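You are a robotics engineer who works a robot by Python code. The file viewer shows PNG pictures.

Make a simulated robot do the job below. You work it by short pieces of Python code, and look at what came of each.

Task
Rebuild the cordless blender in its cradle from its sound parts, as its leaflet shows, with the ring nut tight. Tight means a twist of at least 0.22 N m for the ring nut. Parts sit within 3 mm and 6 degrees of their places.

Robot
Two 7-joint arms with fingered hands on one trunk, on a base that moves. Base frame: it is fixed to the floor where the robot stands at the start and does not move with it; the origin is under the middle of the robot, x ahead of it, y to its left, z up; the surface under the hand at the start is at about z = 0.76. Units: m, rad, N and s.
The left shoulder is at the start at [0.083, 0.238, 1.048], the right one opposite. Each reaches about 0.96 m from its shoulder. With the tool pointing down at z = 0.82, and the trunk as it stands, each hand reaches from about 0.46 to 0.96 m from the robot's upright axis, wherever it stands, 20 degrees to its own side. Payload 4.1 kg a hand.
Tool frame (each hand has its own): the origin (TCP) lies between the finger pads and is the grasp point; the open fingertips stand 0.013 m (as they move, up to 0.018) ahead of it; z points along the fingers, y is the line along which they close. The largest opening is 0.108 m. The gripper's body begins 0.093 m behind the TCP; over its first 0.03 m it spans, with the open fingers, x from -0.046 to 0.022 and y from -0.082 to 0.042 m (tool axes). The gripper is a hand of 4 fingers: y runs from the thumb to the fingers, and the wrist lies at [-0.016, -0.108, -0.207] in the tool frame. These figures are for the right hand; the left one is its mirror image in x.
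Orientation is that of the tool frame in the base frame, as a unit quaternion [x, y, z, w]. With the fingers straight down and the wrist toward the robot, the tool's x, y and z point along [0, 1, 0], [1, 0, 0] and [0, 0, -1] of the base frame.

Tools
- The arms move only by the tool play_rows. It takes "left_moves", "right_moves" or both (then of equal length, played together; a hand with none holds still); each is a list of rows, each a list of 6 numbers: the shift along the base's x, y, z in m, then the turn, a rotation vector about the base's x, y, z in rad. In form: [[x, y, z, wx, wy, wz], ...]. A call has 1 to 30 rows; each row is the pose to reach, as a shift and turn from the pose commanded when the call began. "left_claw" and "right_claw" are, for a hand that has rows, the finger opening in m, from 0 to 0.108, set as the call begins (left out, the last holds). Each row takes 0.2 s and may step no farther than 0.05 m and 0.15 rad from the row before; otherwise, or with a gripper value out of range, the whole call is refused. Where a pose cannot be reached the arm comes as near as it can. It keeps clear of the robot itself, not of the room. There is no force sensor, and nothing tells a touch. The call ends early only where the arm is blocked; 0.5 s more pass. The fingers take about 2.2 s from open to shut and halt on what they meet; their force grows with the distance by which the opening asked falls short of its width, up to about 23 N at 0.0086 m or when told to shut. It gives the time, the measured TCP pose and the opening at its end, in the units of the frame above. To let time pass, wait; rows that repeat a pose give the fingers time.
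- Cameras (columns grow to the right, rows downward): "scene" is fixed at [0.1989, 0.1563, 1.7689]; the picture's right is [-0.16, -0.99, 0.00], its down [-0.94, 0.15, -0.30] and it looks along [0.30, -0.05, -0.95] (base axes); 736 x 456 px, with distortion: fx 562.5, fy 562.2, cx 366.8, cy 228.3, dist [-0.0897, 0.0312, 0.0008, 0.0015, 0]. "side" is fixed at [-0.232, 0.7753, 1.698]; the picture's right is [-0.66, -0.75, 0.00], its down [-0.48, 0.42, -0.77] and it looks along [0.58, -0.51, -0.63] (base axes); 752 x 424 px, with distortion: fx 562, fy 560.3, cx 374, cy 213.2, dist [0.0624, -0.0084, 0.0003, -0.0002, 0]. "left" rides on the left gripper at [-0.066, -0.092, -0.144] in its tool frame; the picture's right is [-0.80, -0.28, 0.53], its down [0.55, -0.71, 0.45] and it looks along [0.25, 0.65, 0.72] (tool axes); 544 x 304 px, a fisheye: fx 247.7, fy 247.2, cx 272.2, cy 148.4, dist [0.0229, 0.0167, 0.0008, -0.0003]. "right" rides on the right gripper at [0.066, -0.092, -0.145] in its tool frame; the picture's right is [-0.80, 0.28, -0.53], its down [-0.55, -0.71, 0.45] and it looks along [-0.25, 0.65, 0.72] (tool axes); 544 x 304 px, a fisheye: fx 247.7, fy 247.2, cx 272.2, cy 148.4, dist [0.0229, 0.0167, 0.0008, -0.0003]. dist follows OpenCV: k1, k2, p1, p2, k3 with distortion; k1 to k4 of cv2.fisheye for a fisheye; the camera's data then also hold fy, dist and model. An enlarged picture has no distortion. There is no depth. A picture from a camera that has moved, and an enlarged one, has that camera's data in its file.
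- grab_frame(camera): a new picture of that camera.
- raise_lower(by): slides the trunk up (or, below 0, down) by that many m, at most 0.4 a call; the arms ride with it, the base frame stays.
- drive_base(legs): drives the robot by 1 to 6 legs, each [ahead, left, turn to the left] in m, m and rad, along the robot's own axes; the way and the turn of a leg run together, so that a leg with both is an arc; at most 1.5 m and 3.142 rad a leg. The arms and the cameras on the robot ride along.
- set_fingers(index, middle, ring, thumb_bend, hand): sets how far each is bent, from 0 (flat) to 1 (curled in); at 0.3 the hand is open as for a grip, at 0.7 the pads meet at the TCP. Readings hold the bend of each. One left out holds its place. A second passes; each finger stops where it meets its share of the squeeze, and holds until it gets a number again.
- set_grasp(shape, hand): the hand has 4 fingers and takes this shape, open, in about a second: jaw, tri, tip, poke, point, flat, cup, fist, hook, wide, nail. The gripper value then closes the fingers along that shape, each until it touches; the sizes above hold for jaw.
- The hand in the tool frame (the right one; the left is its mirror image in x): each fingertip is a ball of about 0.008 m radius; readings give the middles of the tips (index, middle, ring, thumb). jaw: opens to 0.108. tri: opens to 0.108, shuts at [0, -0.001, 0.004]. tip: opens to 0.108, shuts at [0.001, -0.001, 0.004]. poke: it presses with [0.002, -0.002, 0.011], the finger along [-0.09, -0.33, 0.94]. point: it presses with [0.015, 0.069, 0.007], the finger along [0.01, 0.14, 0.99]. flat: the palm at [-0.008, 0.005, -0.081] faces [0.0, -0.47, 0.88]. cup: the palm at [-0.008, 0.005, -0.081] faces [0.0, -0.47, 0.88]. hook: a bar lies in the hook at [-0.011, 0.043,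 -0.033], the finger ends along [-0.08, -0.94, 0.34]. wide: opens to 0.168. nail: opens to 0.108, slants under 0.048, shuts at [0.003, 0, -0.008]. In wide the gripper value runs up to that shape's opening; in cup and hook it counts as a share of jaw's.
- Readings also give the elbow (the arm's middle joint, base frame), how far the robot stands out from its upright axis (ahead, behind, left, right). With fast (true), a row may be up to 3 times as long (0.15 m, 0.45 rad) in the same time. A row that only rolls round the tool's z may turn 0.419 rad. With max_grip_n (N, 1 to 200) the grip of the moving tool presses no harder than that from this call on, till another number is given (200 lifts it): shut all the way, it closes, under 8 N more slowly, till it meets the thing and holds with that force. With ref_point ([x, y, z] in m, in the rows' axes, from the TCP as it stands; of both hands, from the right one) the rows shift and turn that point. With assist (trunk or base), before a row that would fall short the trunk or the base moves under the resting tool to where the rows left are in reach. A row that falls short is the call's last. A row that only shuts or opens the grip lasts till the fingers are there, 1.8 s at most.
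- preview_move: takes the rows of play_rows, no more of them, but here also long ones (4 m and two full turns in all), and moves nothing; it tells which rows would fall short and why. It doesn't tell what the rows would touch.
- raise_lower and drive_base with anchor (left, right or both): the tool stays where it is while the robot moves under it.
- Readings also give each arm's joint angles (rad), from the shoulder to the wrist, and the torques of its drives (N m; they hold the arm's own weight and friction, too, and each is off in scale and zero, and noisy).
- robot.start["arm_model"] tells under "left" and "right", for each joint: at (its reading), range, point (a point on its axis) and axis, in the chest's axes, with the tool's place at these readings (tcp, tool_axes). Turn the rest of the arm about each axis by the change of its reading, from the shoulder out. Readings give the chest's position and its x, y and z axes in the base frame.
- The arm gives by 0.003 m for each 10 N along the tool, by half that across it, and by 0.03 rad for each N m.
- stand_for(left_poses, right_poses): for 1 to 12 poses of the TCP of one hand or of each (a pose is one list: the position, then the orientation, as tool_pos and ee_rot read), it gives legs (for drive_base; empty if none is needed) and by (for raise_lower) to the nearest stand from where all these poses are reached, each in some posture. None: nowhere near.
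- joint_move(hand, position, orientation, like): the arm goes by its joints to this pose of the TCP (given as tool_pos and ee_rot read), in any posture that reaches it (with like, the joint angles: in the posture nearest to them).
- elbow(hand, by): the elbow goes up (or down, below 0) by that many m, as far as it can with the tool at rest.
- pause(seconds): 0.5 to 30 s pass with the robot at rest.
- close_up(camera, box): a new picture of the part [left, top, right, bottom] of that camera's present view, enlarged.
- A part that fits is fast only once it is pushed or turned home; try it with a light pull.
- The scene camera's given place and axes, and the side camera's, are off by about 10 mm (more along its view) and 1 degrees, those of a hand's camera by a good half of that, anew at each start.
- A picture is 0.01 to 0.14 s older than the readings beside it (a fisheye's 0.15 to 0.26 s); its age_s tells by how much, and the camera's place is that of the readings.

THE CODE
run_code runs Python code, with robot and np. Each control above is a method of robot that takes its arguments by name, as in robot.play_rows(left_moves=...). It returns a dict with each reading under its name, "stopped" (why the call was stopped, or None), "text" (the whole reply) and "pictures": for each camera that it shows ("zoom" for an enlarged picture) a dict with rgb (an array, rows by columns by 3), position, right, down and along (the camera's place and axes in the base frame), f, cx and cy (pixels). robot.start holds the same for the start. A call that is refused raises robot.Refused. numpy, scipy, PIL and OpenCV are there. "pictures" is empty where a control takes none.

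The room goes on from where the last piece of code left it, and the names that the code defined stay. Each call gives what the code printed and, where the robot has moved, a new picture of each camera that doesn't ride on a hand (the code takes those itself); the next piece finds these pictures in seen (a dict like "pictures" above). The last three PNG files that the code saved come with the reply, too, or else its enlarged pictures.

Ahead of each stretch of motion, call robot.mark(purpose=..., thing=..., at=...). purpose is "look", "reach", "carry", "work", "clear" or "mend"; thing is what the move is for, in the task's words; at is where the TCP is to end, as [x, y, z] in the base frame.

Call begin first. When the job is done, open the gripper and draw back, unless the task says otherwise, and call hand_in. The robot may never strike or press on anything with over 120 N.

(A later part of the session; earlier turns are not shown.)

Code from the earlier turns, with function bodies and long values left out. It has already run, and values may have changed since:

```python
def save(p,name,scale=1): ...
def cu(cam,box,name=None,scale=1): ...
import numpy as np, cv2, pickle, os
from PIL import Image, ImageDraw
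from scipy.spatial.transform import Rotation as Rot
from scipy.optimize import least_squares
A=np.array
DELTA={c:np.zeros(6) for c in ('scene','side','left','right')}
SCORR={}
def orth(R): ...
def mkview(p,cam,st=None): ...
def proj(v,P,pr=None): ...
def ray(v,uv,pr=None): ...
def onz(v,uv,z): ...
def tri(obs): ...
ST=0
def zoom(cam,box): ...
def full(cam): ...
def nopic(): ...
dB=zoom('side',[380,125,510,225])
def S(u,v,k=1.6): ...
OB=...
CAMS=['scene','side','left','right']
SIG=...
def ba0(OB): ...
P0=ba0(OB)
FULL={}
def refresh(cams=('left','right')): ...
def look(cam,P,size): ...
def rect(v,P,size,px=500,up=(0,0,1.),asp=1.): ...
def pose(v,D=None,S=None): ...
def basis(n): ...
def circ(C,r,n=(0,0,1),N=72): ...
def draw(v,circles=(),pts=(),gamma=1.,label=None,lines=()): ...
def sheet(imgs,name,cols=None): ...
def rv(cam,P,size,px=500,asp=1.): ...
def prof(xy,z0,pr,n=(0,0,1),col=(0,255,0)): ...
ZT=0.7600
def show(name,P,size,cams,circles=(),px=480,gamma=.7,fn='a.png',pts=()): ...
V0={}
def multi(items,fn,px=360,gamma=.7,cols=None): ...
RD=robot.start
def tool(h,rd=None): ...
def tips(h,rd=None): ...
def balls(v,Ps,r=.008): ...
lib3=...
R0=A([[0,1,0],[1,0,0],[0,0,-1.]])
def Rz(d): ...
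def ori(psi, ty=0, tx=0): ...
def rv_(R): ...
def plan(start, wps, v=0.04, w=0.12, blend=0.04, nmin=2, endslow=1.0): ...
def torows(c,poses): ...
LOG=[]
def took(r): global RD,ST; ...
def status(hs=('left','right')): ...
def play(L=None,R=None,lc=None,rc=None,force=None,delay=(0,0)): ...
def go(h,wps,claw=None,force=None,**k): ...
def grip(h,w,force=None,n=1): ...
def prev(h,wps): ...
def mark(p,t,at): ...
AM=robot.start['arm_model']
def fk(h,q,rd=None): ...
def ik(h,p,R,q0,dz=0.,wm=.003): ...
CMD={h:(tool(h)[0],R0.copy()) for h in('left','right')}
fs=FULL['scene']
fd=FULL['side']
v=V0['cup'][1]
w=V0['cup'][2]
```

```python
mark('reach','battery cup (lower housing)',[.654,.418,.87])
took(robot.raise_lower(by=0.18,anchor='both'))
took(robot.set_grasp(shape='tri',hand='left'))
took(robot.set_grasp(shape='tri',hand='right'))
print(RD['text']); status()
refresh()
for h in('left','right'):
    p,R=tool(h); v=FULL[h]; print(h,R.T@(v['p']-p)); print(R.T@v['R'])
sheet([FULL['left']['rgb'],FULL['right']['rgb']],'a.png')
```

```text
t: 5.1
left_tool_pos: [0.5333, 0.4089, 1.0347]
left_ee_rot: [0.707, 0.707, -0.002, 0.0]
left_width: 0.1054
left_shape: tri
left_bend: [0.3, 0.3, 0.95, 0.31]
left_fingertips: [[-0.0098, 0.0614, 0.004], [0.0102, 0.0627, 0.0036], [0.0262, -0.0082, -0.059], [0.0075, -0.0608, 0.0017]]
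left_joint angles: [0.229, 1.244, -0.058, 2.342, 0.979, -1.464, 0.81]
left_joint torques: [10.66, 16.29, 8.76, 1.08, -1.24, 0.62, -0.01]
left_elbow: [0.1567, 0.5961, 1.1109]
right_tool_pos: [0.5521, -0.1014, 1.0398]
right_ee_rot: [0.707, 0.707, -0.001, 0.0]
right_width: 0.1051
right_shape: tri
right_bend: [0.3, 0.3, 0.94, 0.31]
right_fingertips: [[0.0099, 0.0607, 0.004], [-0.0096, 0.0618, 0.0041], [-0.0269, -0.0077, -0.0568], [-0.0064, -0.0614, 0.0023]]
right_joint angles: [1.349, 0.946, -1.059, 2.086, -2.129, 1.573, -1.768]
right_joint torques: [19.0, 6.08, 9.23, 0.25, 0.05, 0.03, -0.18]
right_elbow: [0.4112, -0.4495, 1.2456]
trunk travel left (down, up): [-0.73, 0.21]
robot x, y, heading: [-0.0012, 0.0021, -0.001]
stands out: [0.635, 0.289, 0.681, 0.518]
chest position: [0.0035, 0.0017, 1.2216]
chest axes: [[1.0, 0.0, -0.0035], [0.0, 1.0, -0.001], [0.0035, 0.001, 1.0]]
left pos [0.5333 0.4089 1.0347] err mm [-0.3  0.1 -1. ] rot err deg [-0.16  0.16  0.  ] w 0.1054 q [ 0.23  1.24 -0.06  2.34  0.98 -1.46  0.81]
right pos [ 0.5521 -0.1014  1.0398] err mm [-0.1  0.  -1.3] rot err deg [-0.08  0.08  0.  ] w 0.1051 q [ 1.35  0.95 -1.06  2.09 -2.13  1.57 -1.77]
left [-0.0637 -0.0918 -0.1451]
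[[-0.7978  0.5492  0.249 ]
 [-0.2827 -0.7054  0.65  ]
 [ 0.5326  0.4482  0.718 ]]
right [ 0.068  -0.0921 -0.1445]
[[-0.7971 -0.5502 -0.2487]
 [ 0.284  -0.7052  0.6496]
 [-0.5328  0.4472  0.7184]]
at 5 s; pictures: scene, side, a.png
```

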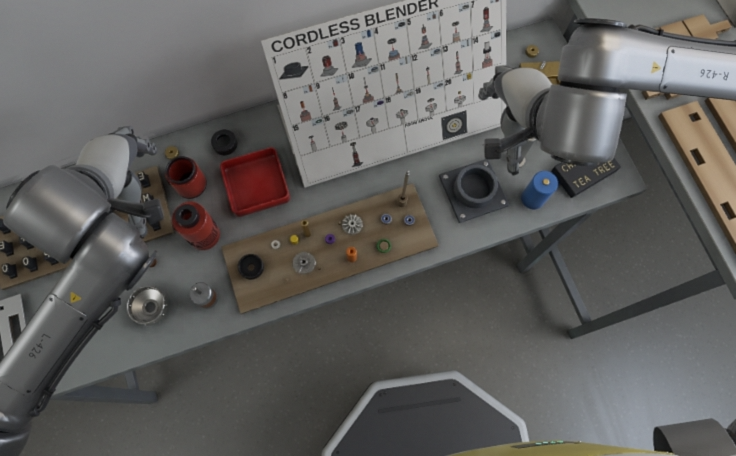

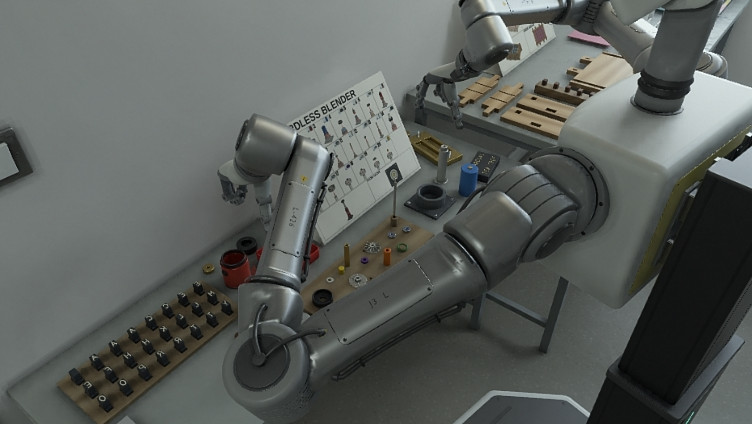

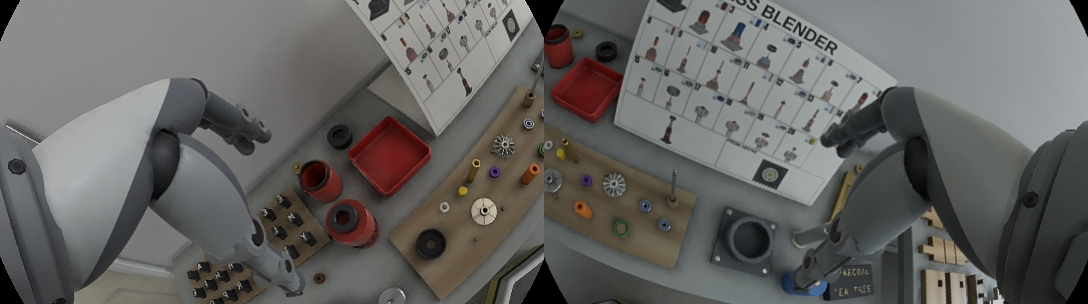

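```python
CMD={h:(tool(h)[0],R0.copy()) for h in('left','right')}
wl=[([.654,.418,.94],ori(-40)),([.654,.418,.865],ori(-40))]; wr=[([.58,-.41,1.0],ori(-10))]
prev('left',wl); prev('right',wr)
mark('reach','battery cup (lower housing)',wl[-1][0])
play(L=plan(CMD['left'],wl),R=plan(CMD['right'],wr),lc=.082,rc=.066); status()
refresh()
for h in('left','right'):
    p,R=tool(h); v=FULL[h]; print(h,R.T@(v['p']-p)); print(R.T@v['R'])
sheet([FULL['left']['rgb'],FULL['right']['rgb']],'a.png')
```

```text
every row is in reach
left fingertips at the last pose, as now bent (base frame): [[0.693, 0.37, 0.863], [0.707, 0.385, 0.863], [0.663, 0.442, 0.926], [0.61, 0.462, 0.865]]
every row is in reach
right fingertips at the last pose, as now bent (base frame): [[0.641, -0.412, 0.998], [0.639, -0.431, 0.998], [0.567, -0.436, 1.059], [0.518, -0.407, 1.0]]
left pos [0.6523 0.4169 0.8683] err mm [-1.7 -1.1  3.3] rot err deg [0.21 0.1  0.05] w 0.0805 q [ 0.45  1.01 -0.36  1.66  1.29 -1.11 -0.32]
right pos [ 0.5783 -0.41    1.0025] err mm [-1.7  0.   2.5] rot err deg [-0.01 -0.16 -0.14] w 0.0667 q [ 0.98  1.6  -1.03  1.91 -1.97  0.98 -2.22]
left [-0.0659 -0.0913 -0.1442]
[[-0.7983  0.5495  0.2465]
 [-0.2853 -0.7055  0.6488]
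 [ 0.5304  0.4476  0.72  ]]
right [ 0.0644 -0.0929 -0.1428]
[[-0.7988 -0.5485 -0.247 ]
 [ 0.2834 -0.7053  0.6498]
 [-0.5307  0.4491  0.7188]]
at 8 s; pictures: scene, side, a.png
```

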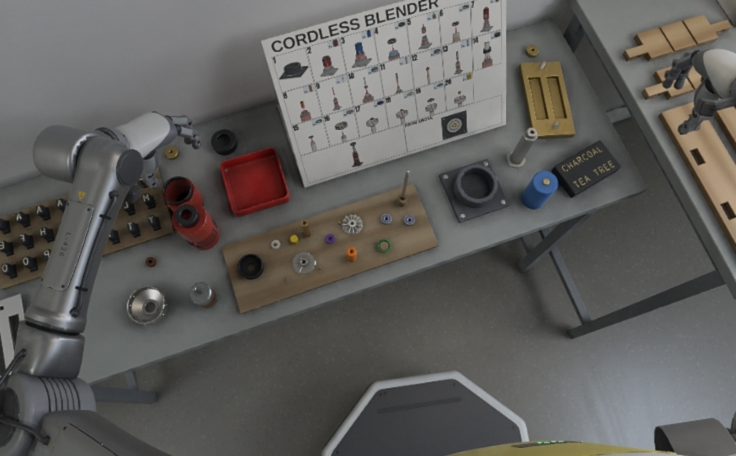

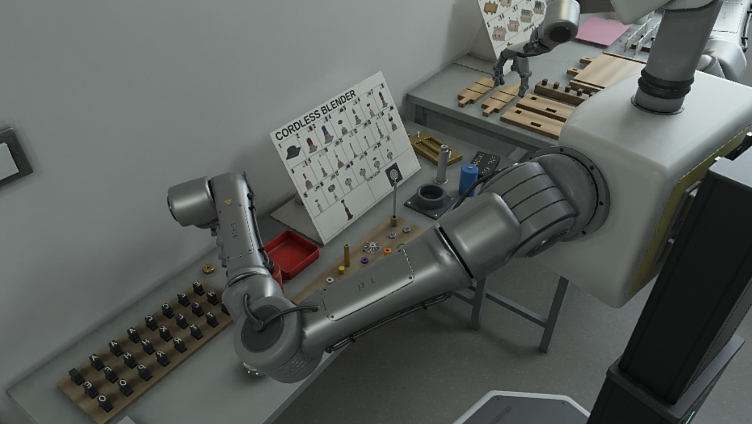

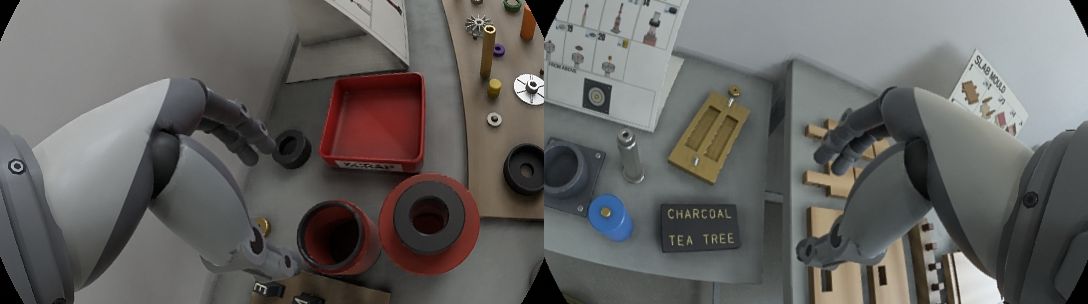

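```python
print(RD['text'])
a=zoom('scene',[120,105,270,255]); b=zoom('left',[230,110,490,304])
Image.fromarray(draw(a,prof(P0['cup'],ZT,[(26,70),(30,0)])+prof(P0['housing'],ZT,[(18.5,109),(30,0)])+balls(a,tips('left')),gamma=.7)).save('a.png')
Image.fromarray(draw(b,prof(P0['cup'],ZT,[(26,70),(30,0)])+prof(P0['housing'],ZT,[(18.5,109),(30,0)])+balls(b,tips('left')),gamma=.7)).resize((900,900)).save('b.png')
```

```text
t: 8.2
left_tool_pos: [0.6523, 0.4169, 0.8683]
left_ee_rot: [0.906, 0.423, 0.0, -0.002]
left_width: 0.0805
left_shape: tri
left_bend: [0.4, 0.4, 0.95, 0.4]
left_fingertips: [[-0.0084, 0.0482, 0.0035], [0.0089, 0.0483, 0.0035], [0.0272, -0.0087, -0.0598], [0.005, -0.0494, 0.0033]]
left_joint angles: [0.454, 1.007, -0.36, 1.662, 1.292, -1.112, -0.323]
left_joint torques: [15.53, 16.66, 9.15, 3.28, -0.56, 0.77, -0.03]
left_elbow: [0.2393, 0.5469, 1.0527]
right_tool_pos: [0.5783, -0.41, 1.0025]
right_ee_rot: [0.767, 0.642, 0.001, 0.001]
right_width: 0.0667
right_shape: tri
right_bend: [0.45, 0.46, 0.95, 0.45]
right_fingertips: [[0.009, 0.0413, 0.005], [-0.0102, 0.04, 0.0038], [-0.026, -0.0063, -0.0602], [-0.0046, -0.0416, 0.0028]]
right_joint angles: [0.981, 1.602, -1.026, 1.911, -1.972, 0.977, -2.224]
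right_joint torques: [14.28, 12.58, 10.66, -0.61, 0.47, -0.27, -0.16]
right_elbow: [0.2028, -0.5976, 1.2835]
left joints allow a turn about the tool's z of: [2.618, -2.094]
right joints allow a turn about the tool's z of: [5.585, -0.349]
trunk travel left (down, up): [-0.73, 0.21]
robot x, y, heading: [-0.0012, 0.0021, -0.001]
stands out: [0.725, 0.289, 0.625, 0.675]
chest position: [0.0039, -0.001, 1.2221]
chest axes: [[1.0, 0.0, -0.0034], [0.0, 1.0, 0.0001], [0.0034, -0.0001, 1.0]]
at 8 s; pictures: a.png, b.png
```

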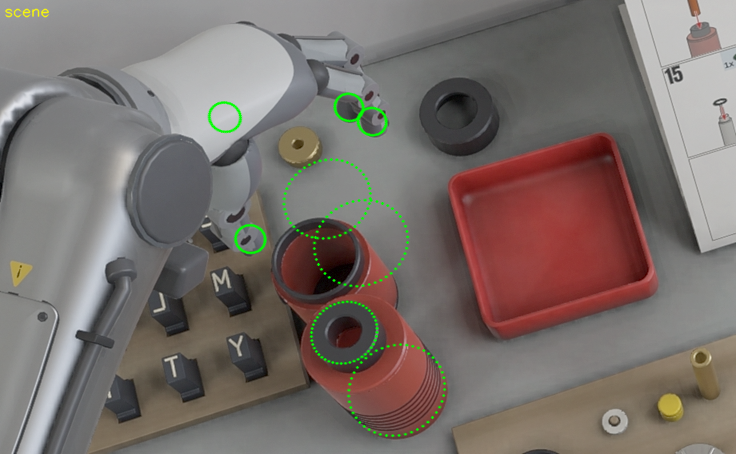

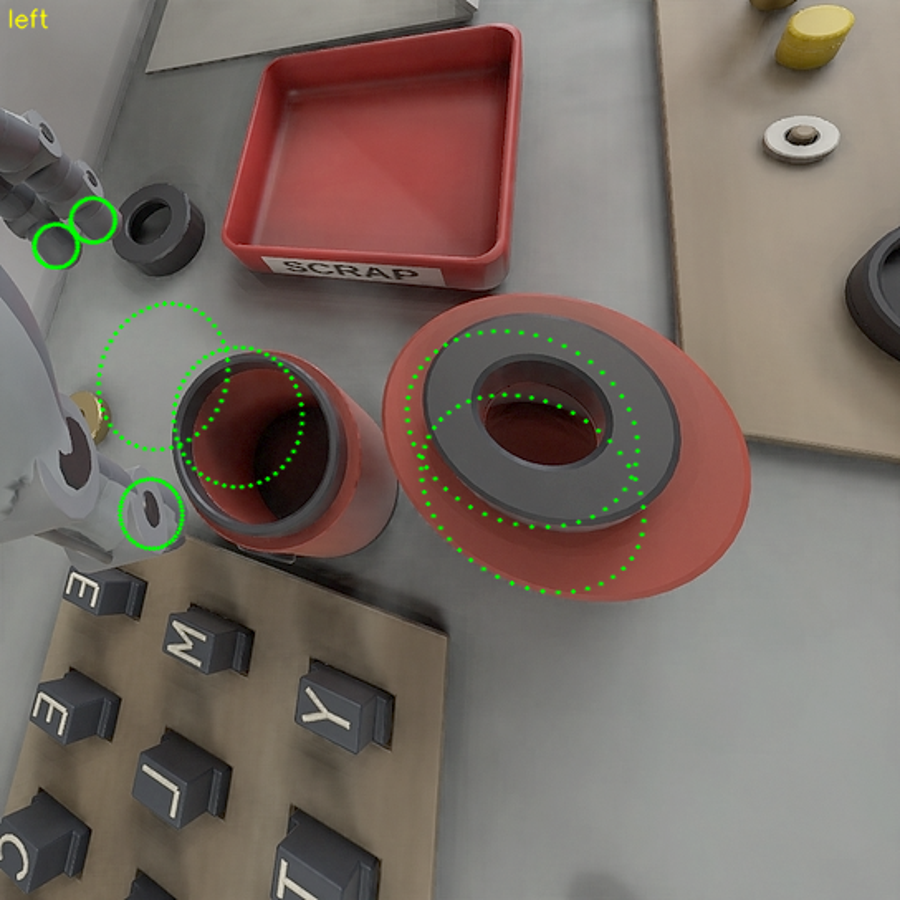

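```python
lib4=r'''
LM={}; OBS=[]; STA={}
def light(v): return {k:v[k] for k in('cam','f','fy','cx','cy','p','R','model','dist','st')}
def ortho(v,P,n,half,res):
    a,b,n=basis(n); k=int(round(half/res)); g=np.arange(-k,k+1)*res; U,W=np.meshgrid(g,g)
    m=proj(v,(A(P)+U[...,None]*a+W[...,None]*b).reshape(-1,3)).reshape(2*k+1,2*k+1,2).astype(np.float32)
    H,Wd=v['rgb'].shape[:2]; ok=(m[...,0]>0)&(m[...,0]<Wd-1)&(m[...,1]>0)&(m[...,1]<H-1)
    sc=np.linalg.norm(m[k,k+1]-m[k,k])+np.linalg.norm(m[k+1,k]-m[k,k]); im=v['rgb'].astype(np.float32)
    if sc>3: im=cv2.GaussianBlur(im,(0,0),sc/5)
    return cv2.remap(im,m[...,0],m[...,1],cv2.INTER_LINEAR),ok
def addlm(name,v,P,n,half,res=.00025,round_=False):
    T,ok=ortho(v,P,n,half,res)
    if not ok.all(): return False
    k=T.shape[0]; yy,xx=np.mgrid[:k,:k]-(k-1)/2
    LM[name]=dict(P=A(P,float),n=A(n,float),half=half,res=res,T=T,mask=(np.hypot(xx,yy)<=k/2).astype(np.float32) if round_ else None,on=True)
    OBS.append((name,light(v),proj(v,P),.5)); return True
def nrm(I):
    I=np.sqrt(np.maximum(I,0)); return cv2.GaussianBlur(I,(0,0),1.2)
def match(name,v,search=.005,thr=.8):
    L=LM[name]; p,R=pose(v); d=p-L['P']; 
    if d@L['n']/np.linalg.norm(d)<.35 or (-d)@R[:,2]<=0: return None
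    u=proj(v,L['P']); H,W=v['rgb'].shape[:2]
    if not(0<u[0]<W and 0<u[1]<H): return None
    I,ok=ortho(v,L['P'],L['n'],L['half']+search,L['res'])
    if ok.mean()<.8: return None
    c=cv2.matchTemplate(nrm(I),nrm(L['T']),cv2.TM_CCOEFF_NORMED,mask=L['mask']) if L['mask'] is not None else cv2.matchTemplate(nrm(I),nrm(L['T']),cv2.TM_CCOEFF_NORMED)
    c=np.nan_to_num(c,nan=0,posinf=0,neginf=0); j,i=np.unravel_index(c.argmax(),c.shape)
    if c[j,i]<thr or min(i,j)==0 or max(i,j)==c.shape[0]-1: return None
    k=L['T'].shape[0]
    if not ok[j:j+k,i:i+k].all(): return None
    di=.5*(c[j,i-1]-c[j,i+1])/(c[j,i-1]-2*c[j,i]+c[j,i+1]); dj=.5*(c[j-1,i]-c[j+1,i])/(c[j-1,i]-2*c[j,i]+c[j+1,i])
    a,b,n=basis(L['n']); m=(c.shape[0]-1)/2; Q=L['P']+L['res']*((i+di-m)*a+(j+dj-m)*b)
    return proj(v,Q),float(c[j,i]),Q-L['P']
def sigpx(v,P,base=.00012):
    p,_=pose(v); return max(.4,base*v['f']/np.linalg.norm(P-p))
def tiles(cam,names,size=110):
    v=FULL[cam]; H,W=v['rgb'].shape[:2]; p,R=pose(v); U={}
    for k in names:
        if (LM[k]['P']-p)@R[:,2]>0.02:
            u=proj(v,LM[k]['P'])
            if 6<u[0]<W-6 and 6<u[1]<H-6 and (v['model']!='fisheye' or np.hypot(u[0]-v['cx'],u[1]-v['cy'])<270): U[k]=u
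    out=[]
    while U:
        ks=list(U); X=A([U[k] for k in ks]); cnt=[(np.abs(X-x).max(1)<size*.36).sum() for x in X]; x=X[int(np.argmax(cnt))]
        sel=[k for k in ks if np.abs(U[k]-x).max()<size*.36]
        out.append(([max(x[0]-size/2,0),max(x[1]-size/2,0),min(x[0]+size/2,W),min(x[1]+size/2,H)],sel))
        for k in sel: del U[k]
    return out
def survey(cam,search=.005,maxt=8,size=110,thr=.8):
    obs=[]
    for box,sel in tiles(cam,[k for k in LM if LM[k]['on']],size)[:maxt]:
        z=zoom(cam,box)
        for k in sel:
            m=match(k,z,search,thr)
            if m: obs.append((k,light(z),m[0],sigpx(z,LM[k]['P'],LM[k].get('sig',.00012))))
    return obs
def locate(cam,obs,sp=.002,sr=.004,quiet=False):
    key=(cam,obs[0][1]['st'])
    def res(s):
        S={key:s}; return np.r_[np.concatenate([(proj(v,LM[k]['P'],pose(v,None,S))-uv)/sg for k,v,uv,sg in obs]),s[:3]/sp,s[3:]/sr]
    s=least_squares(res,SCORR.get(key,np.zeros(6)),loss='cauchy',f_scale=2.,x_scale=.001); SCORR[key]=s.x
    e=np.linalg.norm(s.fun[:-6].reshape(-1,2),axis=1); sd=np.sqrt(np.diag(np.linalg.inv(s.jac.T@s.jac)))
    if not quiet: print('locate',key,'n',len(obs),'in',(e<3).sum(),'med %.2f'%np.median(e),'corr mm',np.round(s.x[:3]*1e3,1),'deg',np.round(np.degrees(s.x[3:]),2),'sd mm',np.round(sd[:3]*1e3,2))
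    return e
'''
open('lib4.py','w').write(lib4); exec(lib4)
refresh(CAMS)
z1=zoom('scene',[330,95,490,185]); z2=zoom('scene',[400,35,520,110]); z3=zoom('scene',[268,35,388,110])
Pa,e=tri([(z1,S(911,257)),(dB,S(260,332))]); print(Pa,e)
Pb,e=tri([(z2,S(669,402)),(dB,S(222,88))]); print(Pb,e)
Pc=P0['lcorner']; nL=np.cross(Pa-Pc,Pb-Pa); nL/=np.linalg.norm(nL); nL*=np.sign(nL[2]); print(nL)
def onplane(v,uv,P,n):
    p,d=ray(v,uv); return p+d*(((P-p)@n)/(d@n))[...,None]
fs=FULL['scene']; print([onplane(fs,u,Pa,nL) for u in((262,40),(505,0),(505,124))])
sheet([draw(FULL['side'],pts=[onplane(fs,u,Pa,nL) for u in((262,40),(505,0),(505,124))])],'a.png')
```

```text
[ 0.6915 -0.0999  0.7969] [4.64060293962512e-05, 4.6406029396074004e-05]
[ 0.7463 -0.1259  0.8778] [0.00012023041906564749, 0.00012023041906558931]
[-0.8402 -0.146   0.5223]
[array([0.7709, 0.2281, 1.0163]), array([ 0.8229, -0.1858,  0.9843]), array([ 0.6943, -0.208 ,  0.7713])]
at 8 s; pictures: a.png
```

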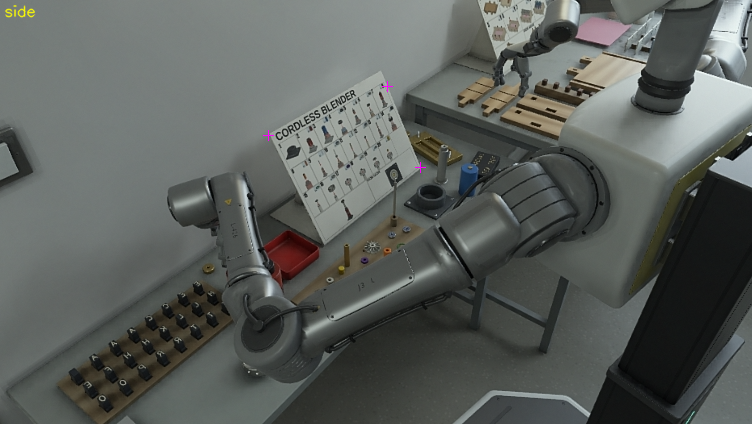

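```python
LM.clear(); OBS.clear()
nL=A([-.852,-.152,.5]); nL/=np.linalg.norm(nL)
cnt=0
for x0 in (262,345,420):
  for y0 in (5,55,105,140):
    z=zoom('scene',[x0,y0,x0+110,y0+72]); g=cv2.GaussianBlur(cv2.cvtColor(z['rgb'],cv2.COLOR_RGB2GRAY),(0,0),3)
    cs=cv2.goodFeaturesToTrack(g,12,.15,110,blockSize=21)
    if cs is None: continue
    for u in cs[:,0]:
        P=onplane(z,u,Pa,nL); yl=(P-Pc)@A([-.176,.984,0])
        if not(-.405<yl<-.014 and .778<P[2]<1.0): continue
        if any(np.linalg.norm(P-L['P'])<.03 for L in LM.values()): continue
        if addlm('L%d'%cnt,z,P,nL,.009): cnt+=1
print(cnt)
UP=(0,0,1.)
for k,half in (('washer',.0085),('cap',.008),('spacer',.0068),('seal',.0095),('disc',.0075),('fan',.0075),('b1',.009),('b2',.009),('coupler',.0085),('oring',.0135),('sc1',.0055),('sc2',.0055),('sc3',.0055),('sc4',.0055),('batt',.007),('knob',.011)):
    z=look('scene',P0[k],.05); addlm(k,z,P0[k],UP,half,res=.00015,round_=True); LM[k]['sig']=.0002
for c in CAMS[1:]:
    o=survey(c,search=.007,maxt=14,size=(90 if c=='side' else 120)); print(c,len(o),[x[0] for x in o if x[0][0]!='L']); OBS+=o
nopic()
```

```text
31
side 42 ['spacer', 'seal', 'fan', 'b1', 'coupler', 'b2', 'sc1', 'sc3', 'batt', 'washer', 'knob']
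left 4 ['spacer', 'disc', 'fan', 'washer']
right 8 ['sc2']
at 8 s; pictures: n.png
```

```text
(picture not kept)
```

```python
lib5=r'''
from scipy.sparse import lil_matrix
PTS={}
def getP(k): return LM[k]['P'] if k in LM else PTS[k]
def ba(sp=.0015,sr=.003,show=True):
    cnt={}
    for k,v,uv,sg in OBS: cnt.setdefault(k,set()).add((v['cam'],v['st']))
    ob=[o for o in OBS if len(cnt[o[0]])>1]; ks=sorted({o[0] for o in ob}); ki={k:i for i,k in enumerate(ks)}
    sts=sorted({(v['cam'],v['st']) for _,v,_,_ in ob if v['st'] is not None}); si={s:i for i,s in enumerate(sts)}
    n0=24+6*len(sts); x0=np.r_[np.concatenate([DELTA[c] for c in CAMS]),np.concatenate([SCORR.get(s,np.zeros(6)) for s in sts]),np.concatenate([getP(k) for k in ks])]
    def unpack(x): return {c:x[6*i:6*i+6] for i,c in enumerate(CAMS)},{s:x[24+6*i:30+6*i] for i,s in enumerate(sts)},x[n0:].reshape(-1,3)
    pri=np.r_[np.concatenate([SIG[c] for c in CAMS]),np.tile([sp]*3+[sr]*3,len(sts))]
    flat=[ki[s] for s in('sc1','sc2','sc3','sc4')]
    def res(x):
        D,S_,X=unpack(x); C={}; r=[]
        for k,v,uv,sg in ob:
            key=(v['cam'],v['st'])
            if key not in C: C[key]=pose(v,D,S_)
            r.append((proj(v,X[ki[k]],C[key])-uv)/sg)
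        return np.concatenate(r)
    def jac(x):
        J=np.zeros((2*len(ob),len(x))); r0=res(x); h=1e-6
        ci=np.repeat([CAMS.index(v['cam']) for _,v,_,_ in ob],2); sj=np.repeat([si.get((v['cam'],v['st']),-1) for _,v,_,_ in ob],2); pj=np.repeat([ki[o[0]] for o in ob],2); rows=np.arange(len(r0))
        for j in range(6):
            y=x.copy(); y[j:24:6]+=h; J[rows,6*ci+j]=(res(y)-r0)/h
            y=x.copy(); y[24+j:n0:6]+=h; d=(res(y)-r0)/h; m=sj>=0; J[rows[m],24+6*sj[m]+j]=d[m]
        for j in range(3):
            y=x.copy(); y[n0+j::3]+=h; J[rows,n0+3*pj+j]=(res(y)-r0)/h
        return r0,J
    x=x0.copy()
    for it in range(8):
        r,J=jac(x); e=np.linalg.norm(r.reshape(-1,2),axis=1); w=np.repeat(1/(1+(e/(2. if it>1 else 6.))**2),2)
        H=J.T@(J*w[:,None]); g=J.T@(w*r); H[np.arange(n0),np.arange(n0)]+=1/pri**2; g[:n0]+=x[:n0]/pri**2
        H[np.arange(n0,len(x)),np.arange(n0,len(x))]+=1/.03**2
        for a,b,sg in FLAT:
            if a in ki and b in ki:
                u=np.zeros(len(x)); u[n0+3*ki[a]+2]=1/sg; u[n0+3*ki[b]+2]=-1/sg; H+=np.outer(u,u); g+=u*(u@x)
        x=x-np.linalg.solve(H,g)
    D,S_,X=unpack(x); sd=np.sqrt(np.diag(np.linalg.inv(H)))
    for c in CAMS: DELTA[c]=D[c].copy()
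    for s in sts: SCORR[s]=S_[s].copy()
    for k in ks:
        if k in LM: LM[k]['P']=X[ki[k]].copy()
        else: PTS[k]=X[ki[k]].copy()
    e=np.linalg.norm(res(x).reshape(-1,2),axis=1)
    if show:
        for i,c in enumerate(CAMS): print(c,np.round(DELTA[c][:3]*1e3,1),np.round(np.degrees(DELTA[c][3:]),2),'sd',np.round(sd[6*i:6*i+3]*1e3,1))
        for s in sts[-show if show is not True else 0:]: print(s,np.round(SCORR[s][:3]*1e3,1),np.round(np.degrees(SCORR[s][3:]),2),sum((v['cam'],v['st'])==s for _,v,_,_ in ob))
        print('obs',len(ob),'med %.2f'%np.median(e),'out',[(o[0],o[1]['cam'],o[1]['st'],round(float(q),1)) for o,q in zip(ob,e) if q>4][:20],'pt sd',np.round(sd[n0+3*flat[0]:n0+3*flat[0]+3]*1e3,1))
FLAT=[('sc1','sc2',.0001),('sc1','sc3',.0001),('sc1','sc4',.0001),('bc1','bc2',.0003),('b1','b2',.0002),('peg1','peg2',.0002),('peg2','peg3',.0002)]
'''
open('lib5.py','w').write(lib5); exec(lib5)
for k,o in OB.items():
    kk=k+'_m' if k in LM and not k.startswith('sc') else k
    if kk not in LM: PTS[kk]=P0[k].copy()
    for v,uv in o:
        if k.startswith('sc') and v['cam']=='scene': continue
        OBS.append((kk,light(v),uv,.6 if v['model'] is None else .4))
ba()
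z=zoom('left',[400,0,544,200]); r1=rect(z,[.49,.24,.77],.2,800)
z2=zoom('left',[250,50,450,200]); r2=rect(z2,[.67,.32,.77],.2,800)
sheet([draw(r1,pts=[getP(k) for k in('washer','cap','spacer','seal','disc','fan','mount','peg1','peg2','bc2')],gamma=.7),draw(r2,pts=[getP(k) for k in('nut','lcorner','housing')],gamma=.7)],'a.png')
```

```text
scene [8.6 1.4 5.6] [ 0.44  0.1  -1.14] sd [2.6 3.1 4.4]
side [-5.2 -2.  -5.6] [-0.22  0.06 -0.4 ] sd [4.  3.7 5.9]
left [0.3 3.5 2.9] [-0.14 -0.17  0.2 ] sd [2.3 2.2 2.7]
right [-0.6 -1.  -7.5] [-0.04 -0.22  0.8 ] sd [2.5 2.4 2.8]
('left', 0) [-0.5 -0.2  0.4] [ 0.02 -0.02 -0.03] 14
('left', 4) [ 0.5  0.2 -0.8] [0.03 0.01 0.03] 4
('right', 0) [-0.7 -0.7  0.6] [ 0.06 -0.02 -0.01] 19
('right', 4) [ 0.6  0.8 -0.3] [ 0.03  0.01 -0.06] 8
obs 184 med 0.29 out [] pt sd [2.4 2.2 2.8]
at 8 s; pictures: a.png
```

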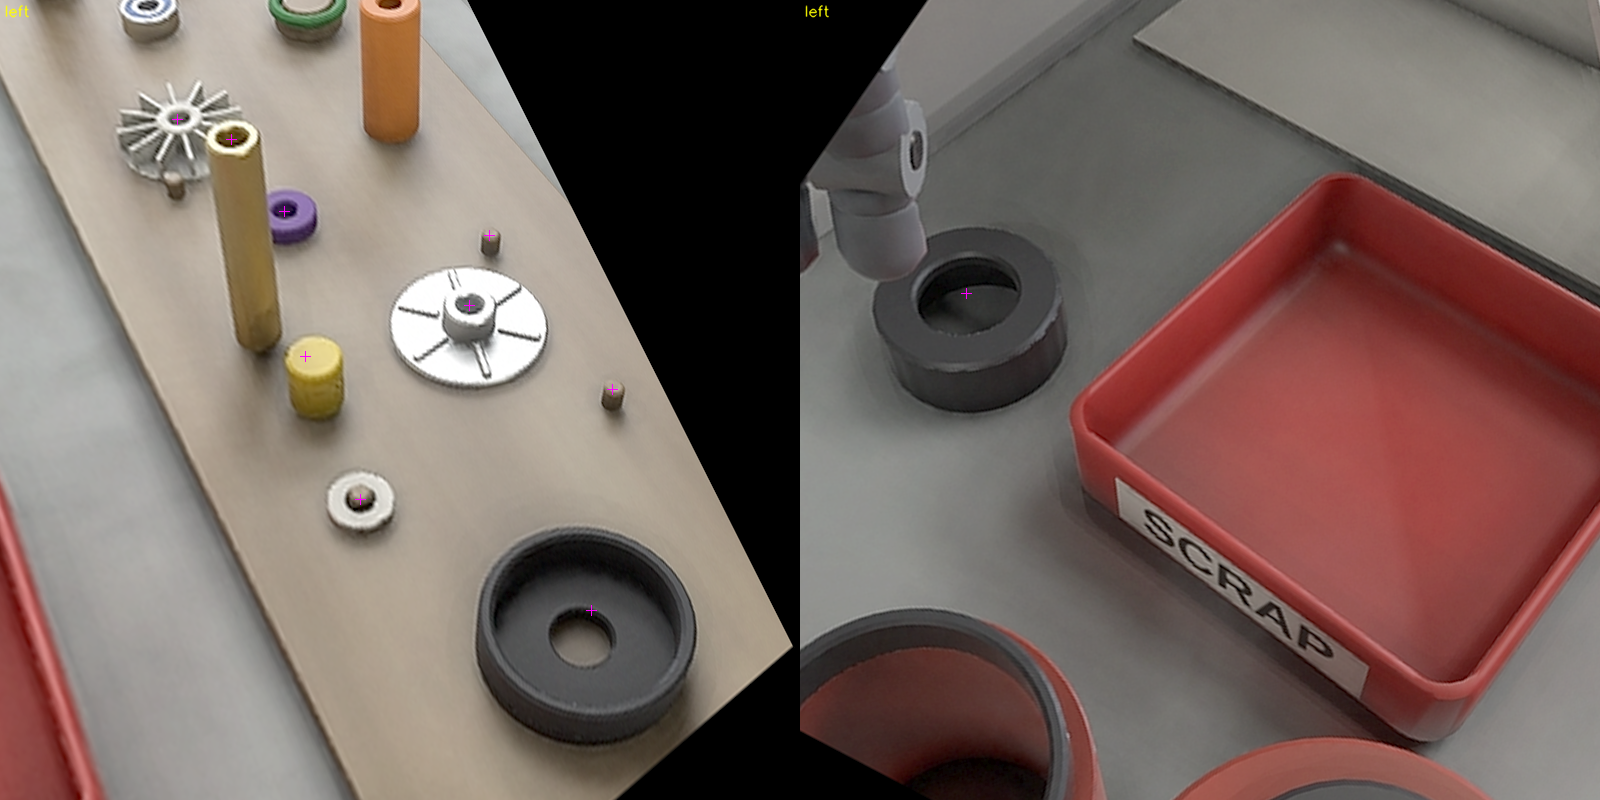

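```python
lib6=r'''
def mpts(v,model,C,n):
    # model: ('c',r,h,arc) circles, ('s',r,h0,h1) side outlines; mm. returns 3D points, 3D tangents, feature ids
    p,_=pose(v); a,b,n=basis(n); d=p-C; dh=d-(d@n)*n; D=np.linalg.norm(dh); e1=dh/D; e2=np.cross(n,e1); P=[];T=[];I=[]
    for i,m in enumerate(model):
        r=m[1]/1e3
        if m[0]=='c':
            arc=m[3] if len(m)>3 else 'all'
            lo,hi={'all':(0,354),'near':(-78,78),'far':(102,258)}.get(arc,arc) if isinstance(arc,str) else arc
            t=np.radians(np.arange(lo,hi+1,6.))
            P.append(C+n*m[2]/1e3+r*(np.cos(t)[:,None]*e1+np.sin(t)[:,None]*e2)); T.append(-np.sin(t)[:,None]*e1+np.cos(t)[:,None]*e2); I+=[i]*len(t)
        elif r<D:
            t0=np.arccos(r/D); hs=np.linspace(m[2],m[3],20)/1e3
            for s in(1,-1):
                P.append(C+hs[:,None]*n+r*(np.cos(t0)*e1+s*np.sin(t0)*e2)); T.append(np.tile(n,(len(hs),1))); I+=[i]*len(hs)
    return np.concatenate(P),np.concatenate(T),A(I)
def edges(v,P,T,srch,prior=1.):
    if 'g' not in v: v['g']=cv2.GaussianBlur(np.sqrt(v['rgb'].astype(np.float32)),(0,0),1.)
    U=proj(v,P); t=proj(v,P+T*1e-4)-U; t/=np.linalg.norm(t,axis=1)[:,None]; N=np.c_[t[:,1],-t[:,0]]
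    k=max(srch*v['f']/np.linalg.norm(P.mean(0)-pose(v)[0]),2.); s=np.arange(-k-1,k+1.01,.5); G=0
    for o in(-2,0,2):
        X=(U[:,None]+s[None,:,None]*N[:,None]+o*t[:,None]).astype(np.float32); G=G+cv2.remap(v['g'],X[...,0],X[...,1],cv2.INTER_LINEAR)/3
    g=np.linalg.norm(G[:,2:]-G[:,:-2],axis=2); s=s[1:-1]; sc=g*np.exp(-prior*.5*(s/k)**2)
    pk=np.zeros_like(g,bool); pk[:,1:-1]=(g[:,1:-1]>=g[:,:-2])&(g[:,1:-1]>g[:,2:]); sc=np.where(pk,sc,0); j=sc.argmax(1); r=np.arange(len(j)); j=np.clip(j,1,len(s)-2)
    den=g[r,j-1]-2*g[r,j]+g[r,j+1]; off=s[j]+.25*(g[r,j-1]-g[r,j+1])/np.where(den<-1e-9,den,-1e9)
    H,W=v['rgb'].shape[:2]; ok=(sc.max(1)>.08)&(U[:,0]>3)&(U[:,0]<W-4)&(U[:,1]>3)&(U[:,1]<H-4)
    return U+off[:,None]*N,N,np.where(ok,np.minimum(g[r,j]/.35,1),0)
def fit(vs,model,C0,n0=(0,0,1),free='xy',srch=(.002,.001,.0006),dr=0.,quiet=False,zs=None):
    C0=A(C0,float); n0=A(n0,float); a,b,n0=basis(n0); nm=len(model); x=np.zeros(5+nm)
    sg=np.r_[[.01 if c in free else 1e-7 for c in'xyz'],[.05 if 't' in free else 1e-7]*2,[dr/1e3 if dr else 1e-8]*nm]
    if zs: sg[2]=zs
    def geo(x): return [(m[0],m[1]+x[5+i]*1e3)+tuple(m[2:]) for i,m in enumerate(model)],C0+x[:3],n0+x[3]*a+x[4]*b
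    for s in srch:
      for rep in range(2):
        E=[]
        for v in vs:
            P,T,I=mpts(v,*geo(x)); E.append(edges(v,P,T,s)+(np.linalg.norm(C0-pose(v)[0])/v['f'],I))
        def res(y):
            x=y*sg; r=[((proj(v,mpts(v,*geo(x))[0])-U)*N).sum(1)*mm*w/(s/4) for v,(U,N,w,mm,I) in zip(vs,E)]
            return np.concatenate(r+[y*3])
        o=least_squares(res,x/sg,loss='cauchy',max_nfev=12); x=o.x*sg
    M,C,n=geo(x); n=n/np.linalg.norm(n); k=0; info=[]
    for v,(U,N,w,mm,I) in zip(vs,E):
        r=np.abs(((proj(v,mpts(v,M,C,n)[0])-U)*N).sum(1))*mm; good=(w>0)&(r<.00025); v['E']=(U,good,w>0); info.append('%s %d%%'%(v['cam'],100*good.mean()))
    if not quiet: print('fit',C,'tilt deg',np.round(np.degrees(n[:2]),2),info,('r '+str(np.round([m[1] for m in M],2))) if dr else '')
    return C,n,M
def drawfit(v,fits,gamma=.7,label=None,pts=(),circles=()):
    img=draw(v,circles,pts,gamma,label)
    for C,n,M in fits:
        for u in proj(v,mpts(v,M,A(C,float),A(n,float))[0]):
            if abs(u).max()<5000: cv2.circle(img,(int(round(u[0]*16)),int(round(u[1]*16))),11,(0,255,0),-1,cv2.LINE_AA,4)
    return img
def fixsingles():
    cnt={}
    for k,v,uv,sg in OBS: cnt.setdefault(k,[]).append((v,uv))
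    for k,o in cnt.items():
        if k in LM and len(o)==1:
            v,uv=o[0]
            if k+'_m' in PTS: LM[k]['P']=onz(v,uv,PTS[k+'_m'][2])
            else:
                p,d=ray(v,uv); LM[k]['P']=p+d*((LM[k]['P']-p)@d)
'''
open('lib6.py','w').write(lib6); exec(lib6)
def addman(k,v,uv,sg=.8):
    if 'src' in v:
        p,d=ray(v,uv); s=v['src']; uv=proj(s,p+d); sg=sg*s['f']/v['f']; v=s
    OBS.append((k,light(v),A(uv,float),max(sg,.4)))
for k,uv in (('mount',(586,619)),('peg1',(613,387)),('peg2',(490,233)),('cap_m',(314,357)),('washer_m',(360,499)),('spacer_m',(233,136)),('disc_m',(469,303)),('fan_m',(177,117))): addman(k,r1,uv,1.)
addman('nut',r2,(167,291),1.5)
ba(show=3); fixsingles()
ZT=getP('sc1')[2]-.0092; print('ZT',ZT,getP('housing'),getP('bc1'))
MD={}
MD['housing']=[('c',18.5,108.5,'far'),('c',17.3,109.5,'near'),('c',10.3,109.5,'all'),('s',30,10,90),('c',30,1,'near')]
MD['cup']=[('c',26.3,69.5,'far'),('c',23.5,69.5,'near'),('s',30,8,58),('c',30,1,'near'),('c',26.3,61.5,'near')]
H=getP('housing'); vs=[rv(c,[H[0],H[1],.83],.12,600) for c in('scene','left')]
f1=fit(vs,MD['housing'],[H[0],H[1],ZT],free='xyz',srch=(.003,.0015,.0007),dr=.5)
C=onz(b,S(255,443,900/544),ZT+.07); print(C)
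ws=[rv(c,[C[0],C[1],.805],.10,600) for c in('scene','left')]
f2=fit(ws,MD['cup'],[C[0],C[1],ZT],free='xyz',srch=(.003,.0015,.0007),dr=.5)
sheet([drawfit(v,[f1]) for v in vs],'a.png'); sheet([drawfit(v,[f2]) for v in ws],'b.png')
```

```text
scene [8.3 2.  5.8] [ 0.49  0.12 -1.13] sd [2.6 3.  4.4]
side [-5.5 -1.2 -5.2] [-0.17  0.06 -0.38] sd [4.  3.7 5.9]
left [0.3 3.5 2.8] [-0.12 -0.2   0.18] sd [2.3 2.2 2.6]
right [-0.6 -1.1 -7.7] [-0.01 -0.22  0.81] sd [2.5 2.4 2.7]
('left', 4) [ 0.6  0.2 -1. ] [0.04 0.01 0.05] 13
('right', 0) [-0.6 -0.8  0.7] [ 0.07 -0.02 -0.01] 19
('right', 4) [ 0.6  0.9 -0.3] [ 0.03  0.   -0.06] 8
obs 193 med 0.30 out [('mount', 'side', None, 5.3)] pt sd [2.3 2.2 2.8]
ZT 0.7588610322417557 [0.5485 0.4006 0.8724] [ 0.4651 -0.0314  0.7647]
fit [0.5471 0.3996 0.7654] tilt deg [0. 0.] ['scene 65%', 'left 29%'] r [19.46 18.82  9.72 30.12 32.2 ]
[0.6129 0.4277 0.8289]
fit [0.6141 0.427  0.7616] tilt deg [ 0. -0.] ['scene 75%', 'left 83%'] r [26.48 23.39 30.06 29.84 26.58]
at 8 s; pictures: a.png, b.png
```

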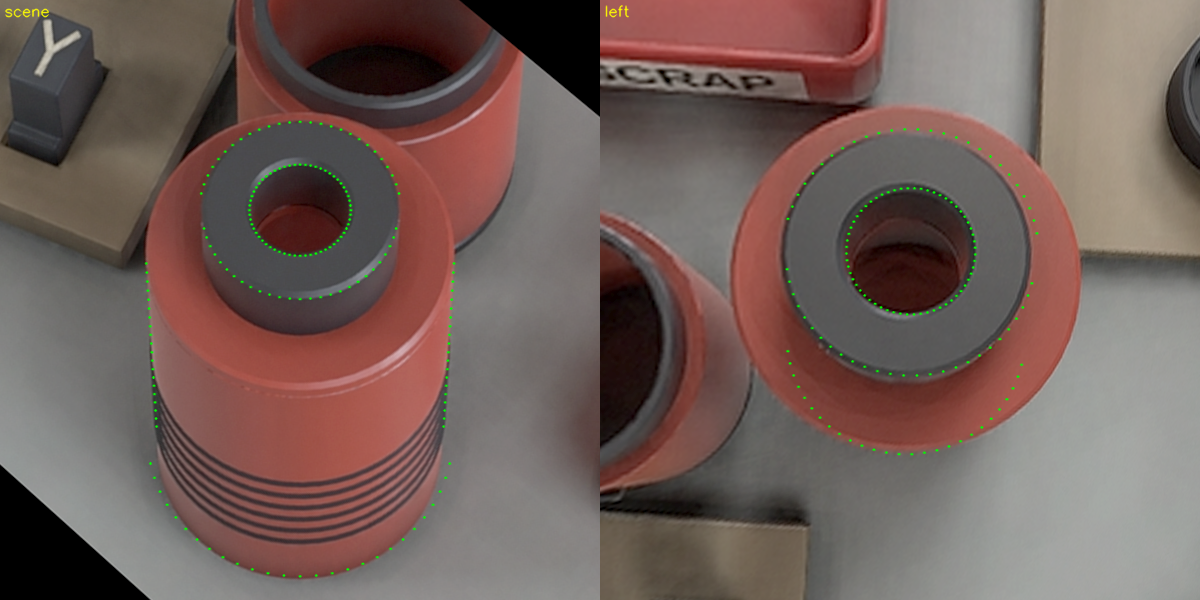

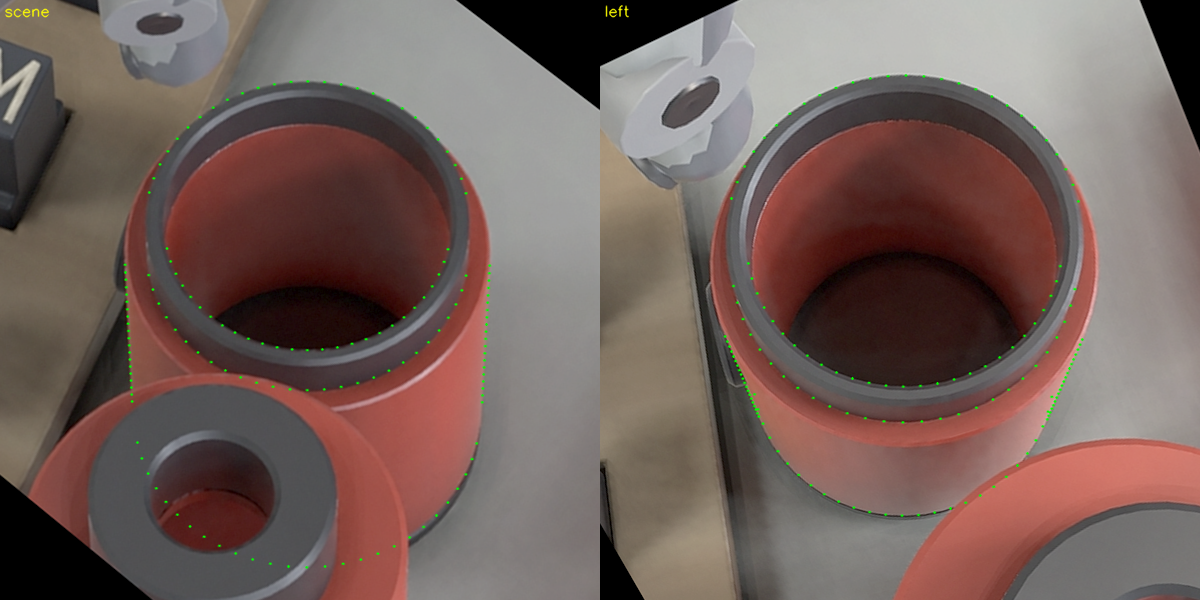

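```python
lib7=r'''
_Rr=orth(A([[-.798,-.5495,-.248],[.2837,-.7052,.650],[-.532,.448,.7185]])); _M=np.diag([-1,1,1.])
CIT={'right':(A([.066,-.092,-.1445]),_Rr),'left':(A([-.066,-.092,-.1445]),_M@_Rr@np.diag([-1,1,1.]))}
def tcpv(h):
    v=FULL[h]; p,R=pose(v,{h:np.zeros(6)}); Rt=R@CIT[h][1].T; return p-Rt@CIT[h][0],Rt
def tipsv(h):
    p,R=tcpv(h); return p+A(RD[h+'_fingertips'])@R.T
TRK=[]
def where(h,loc=True,add=True,**k):
    refresh([h])
    if loc:
        o=survey(h,**k)
        if len(o)>=3:
            e=locate(h,o)
            if add: OBS.extend([x for x,q in zip(o,e) if q<4])
        else: print('few landmarks',len(o))
    p,R=tcpv(h); c=CMD[h]; t=tool(h); TRK.append((h,ST,c,t,FULL[h]['p'],FULL[h]['R']))
    print(h,'vis',p,'vis-cmd',np.round((p-c[0])*1e3,1),np.round(np.degrees(rv_(R@c[1].T)),2),'read-cmd',np.round((t[0]-c[0])*1e3,1),np.round(np.degrees(rv_(t[1]@c[1].T)),2),'w',RD[h+'_width'])
    return p,R
'''
open('lib7.py','w').write(lib7); exec(lib7)
print(CIT['left'][1])
p,R=where('left',loc=False); off=p-CMD['left'][0]
cupP=f2[0].copy()
G=A([cupP[0],cupP[1],.817])-off
mark('reach','battery cup (lower housing)',G)
go('left',[(G+[0,0,.04],ori(-42)),(G,ori(-42))],v=.03,blend=.03)
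where('left')
ws=[rv(c,[cupP[0],cupP[1],.81],.13,600) for c in('scene','left')]
f2=fit(ws,MD['cup'],cupP,free='xyz',srch=(.003,.0015,.0007))
sheet([drawfit(v,[f2],circles=balls(v,tipsv('left')[[0,1,3]])) for v in ws],'a.png')
```

```text
[[-0.7978  0.5495  0.248 ]
 [-0.2837 -0.7052  0.6498]
 [ 0.532   0.4481  0.7185]]
left vis [0.6531 0.4169 0.8667] vis-cmd [-0.9 -1.1  1.7] [0.25 0.23 0.06] read-cmd [-1.7 -1.1  3.3] [0.21 0.1  0.05] w 0.0805
few landmarks 0
left vis [0.6147 0.4268 0.8189] vis-cmd [-0.4 -1.3  3.6] [0.26 0.25 0.25] read-cmd [-0.8 -0.7  3.4] [0.16 0.2  0.26] w 0.0805
fit [0.6151 0.4277 0.7557] tilt deg [0. 0.] ['scene 42%', 'left 29%']
at 9 s; pictures: scene, side, a.png
```

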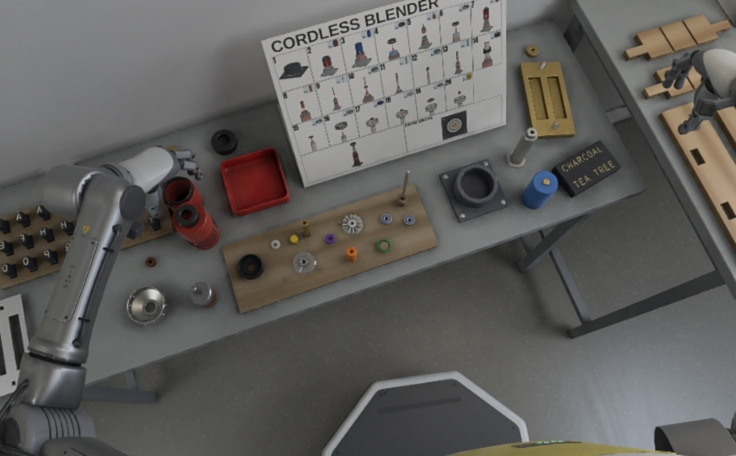

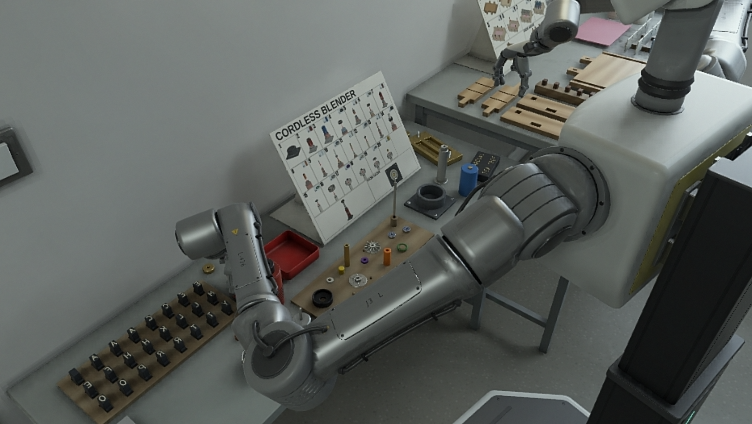

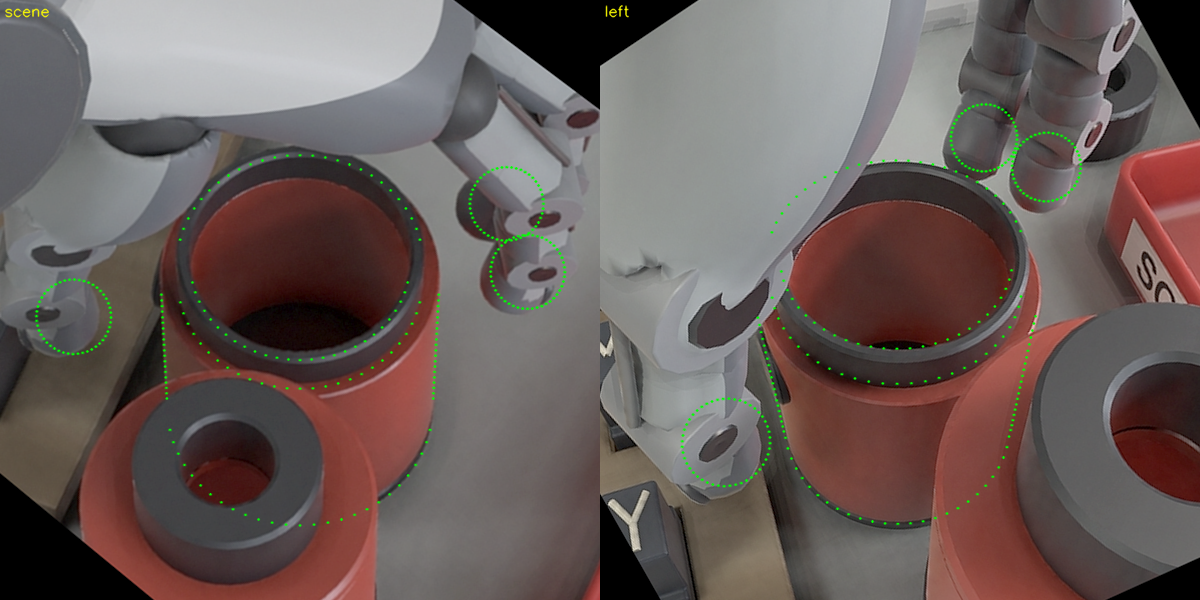

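```python
grip('left',0.0,force=12)
print(RD['left_width'],RD['left_fingertips'],RD['left_bend'])
where('left',loc=False)
ws=[rv(c,[cupP[0],cupP[1],.81],.11,600) for c in('scene','left')]
fa=fit(ws[:1],MD['cup'],cupP,free='xy',srch=(.003,.0015,.0007))
fb=fit(ws[1:],MD['cup'],cupP+[0,0,-.001],free='xyz',srch=(.003,.0015,.0007))
p,R=tcpv('left'); print('cup in tool',R.T@(fb[0]-p))
sheet([drawfit(v,[f],circles=balls(v,tipsv('left')[[0,1,3]])) for v,f in zip(ws,(fa,fb))],'a.png')
```

```text
0.0543 [[-0.0089, 0.0341, 0.0043], [0.0099, 0.0341, 0.0043], [0.0276, -0.0075, -0.0608], [0.0033, -0.0363, 0.0027]] [0.5, 0.5, 0.96, 0.5]
left vis [0.6145 0.4267 0.8192] vis-cmd [-0.5 -1.5  3.9] [0.31 0.23 0.27] read-cmd [-0.9 -0.9  3.7] [0.21 0.09 0.26] w 0.0543
fit [0.6116 0.4296 0.7616] tilt deg [ 0. -0.] ['scene 50%'] 
fit [0.6114 0.4288 0.7634] tilt deg [0. 0.] ['left 29%'] 
cup in tool [-0.0006 -0.0034  0.0558]
at 11 s; pictures: scene, side, a.png
```

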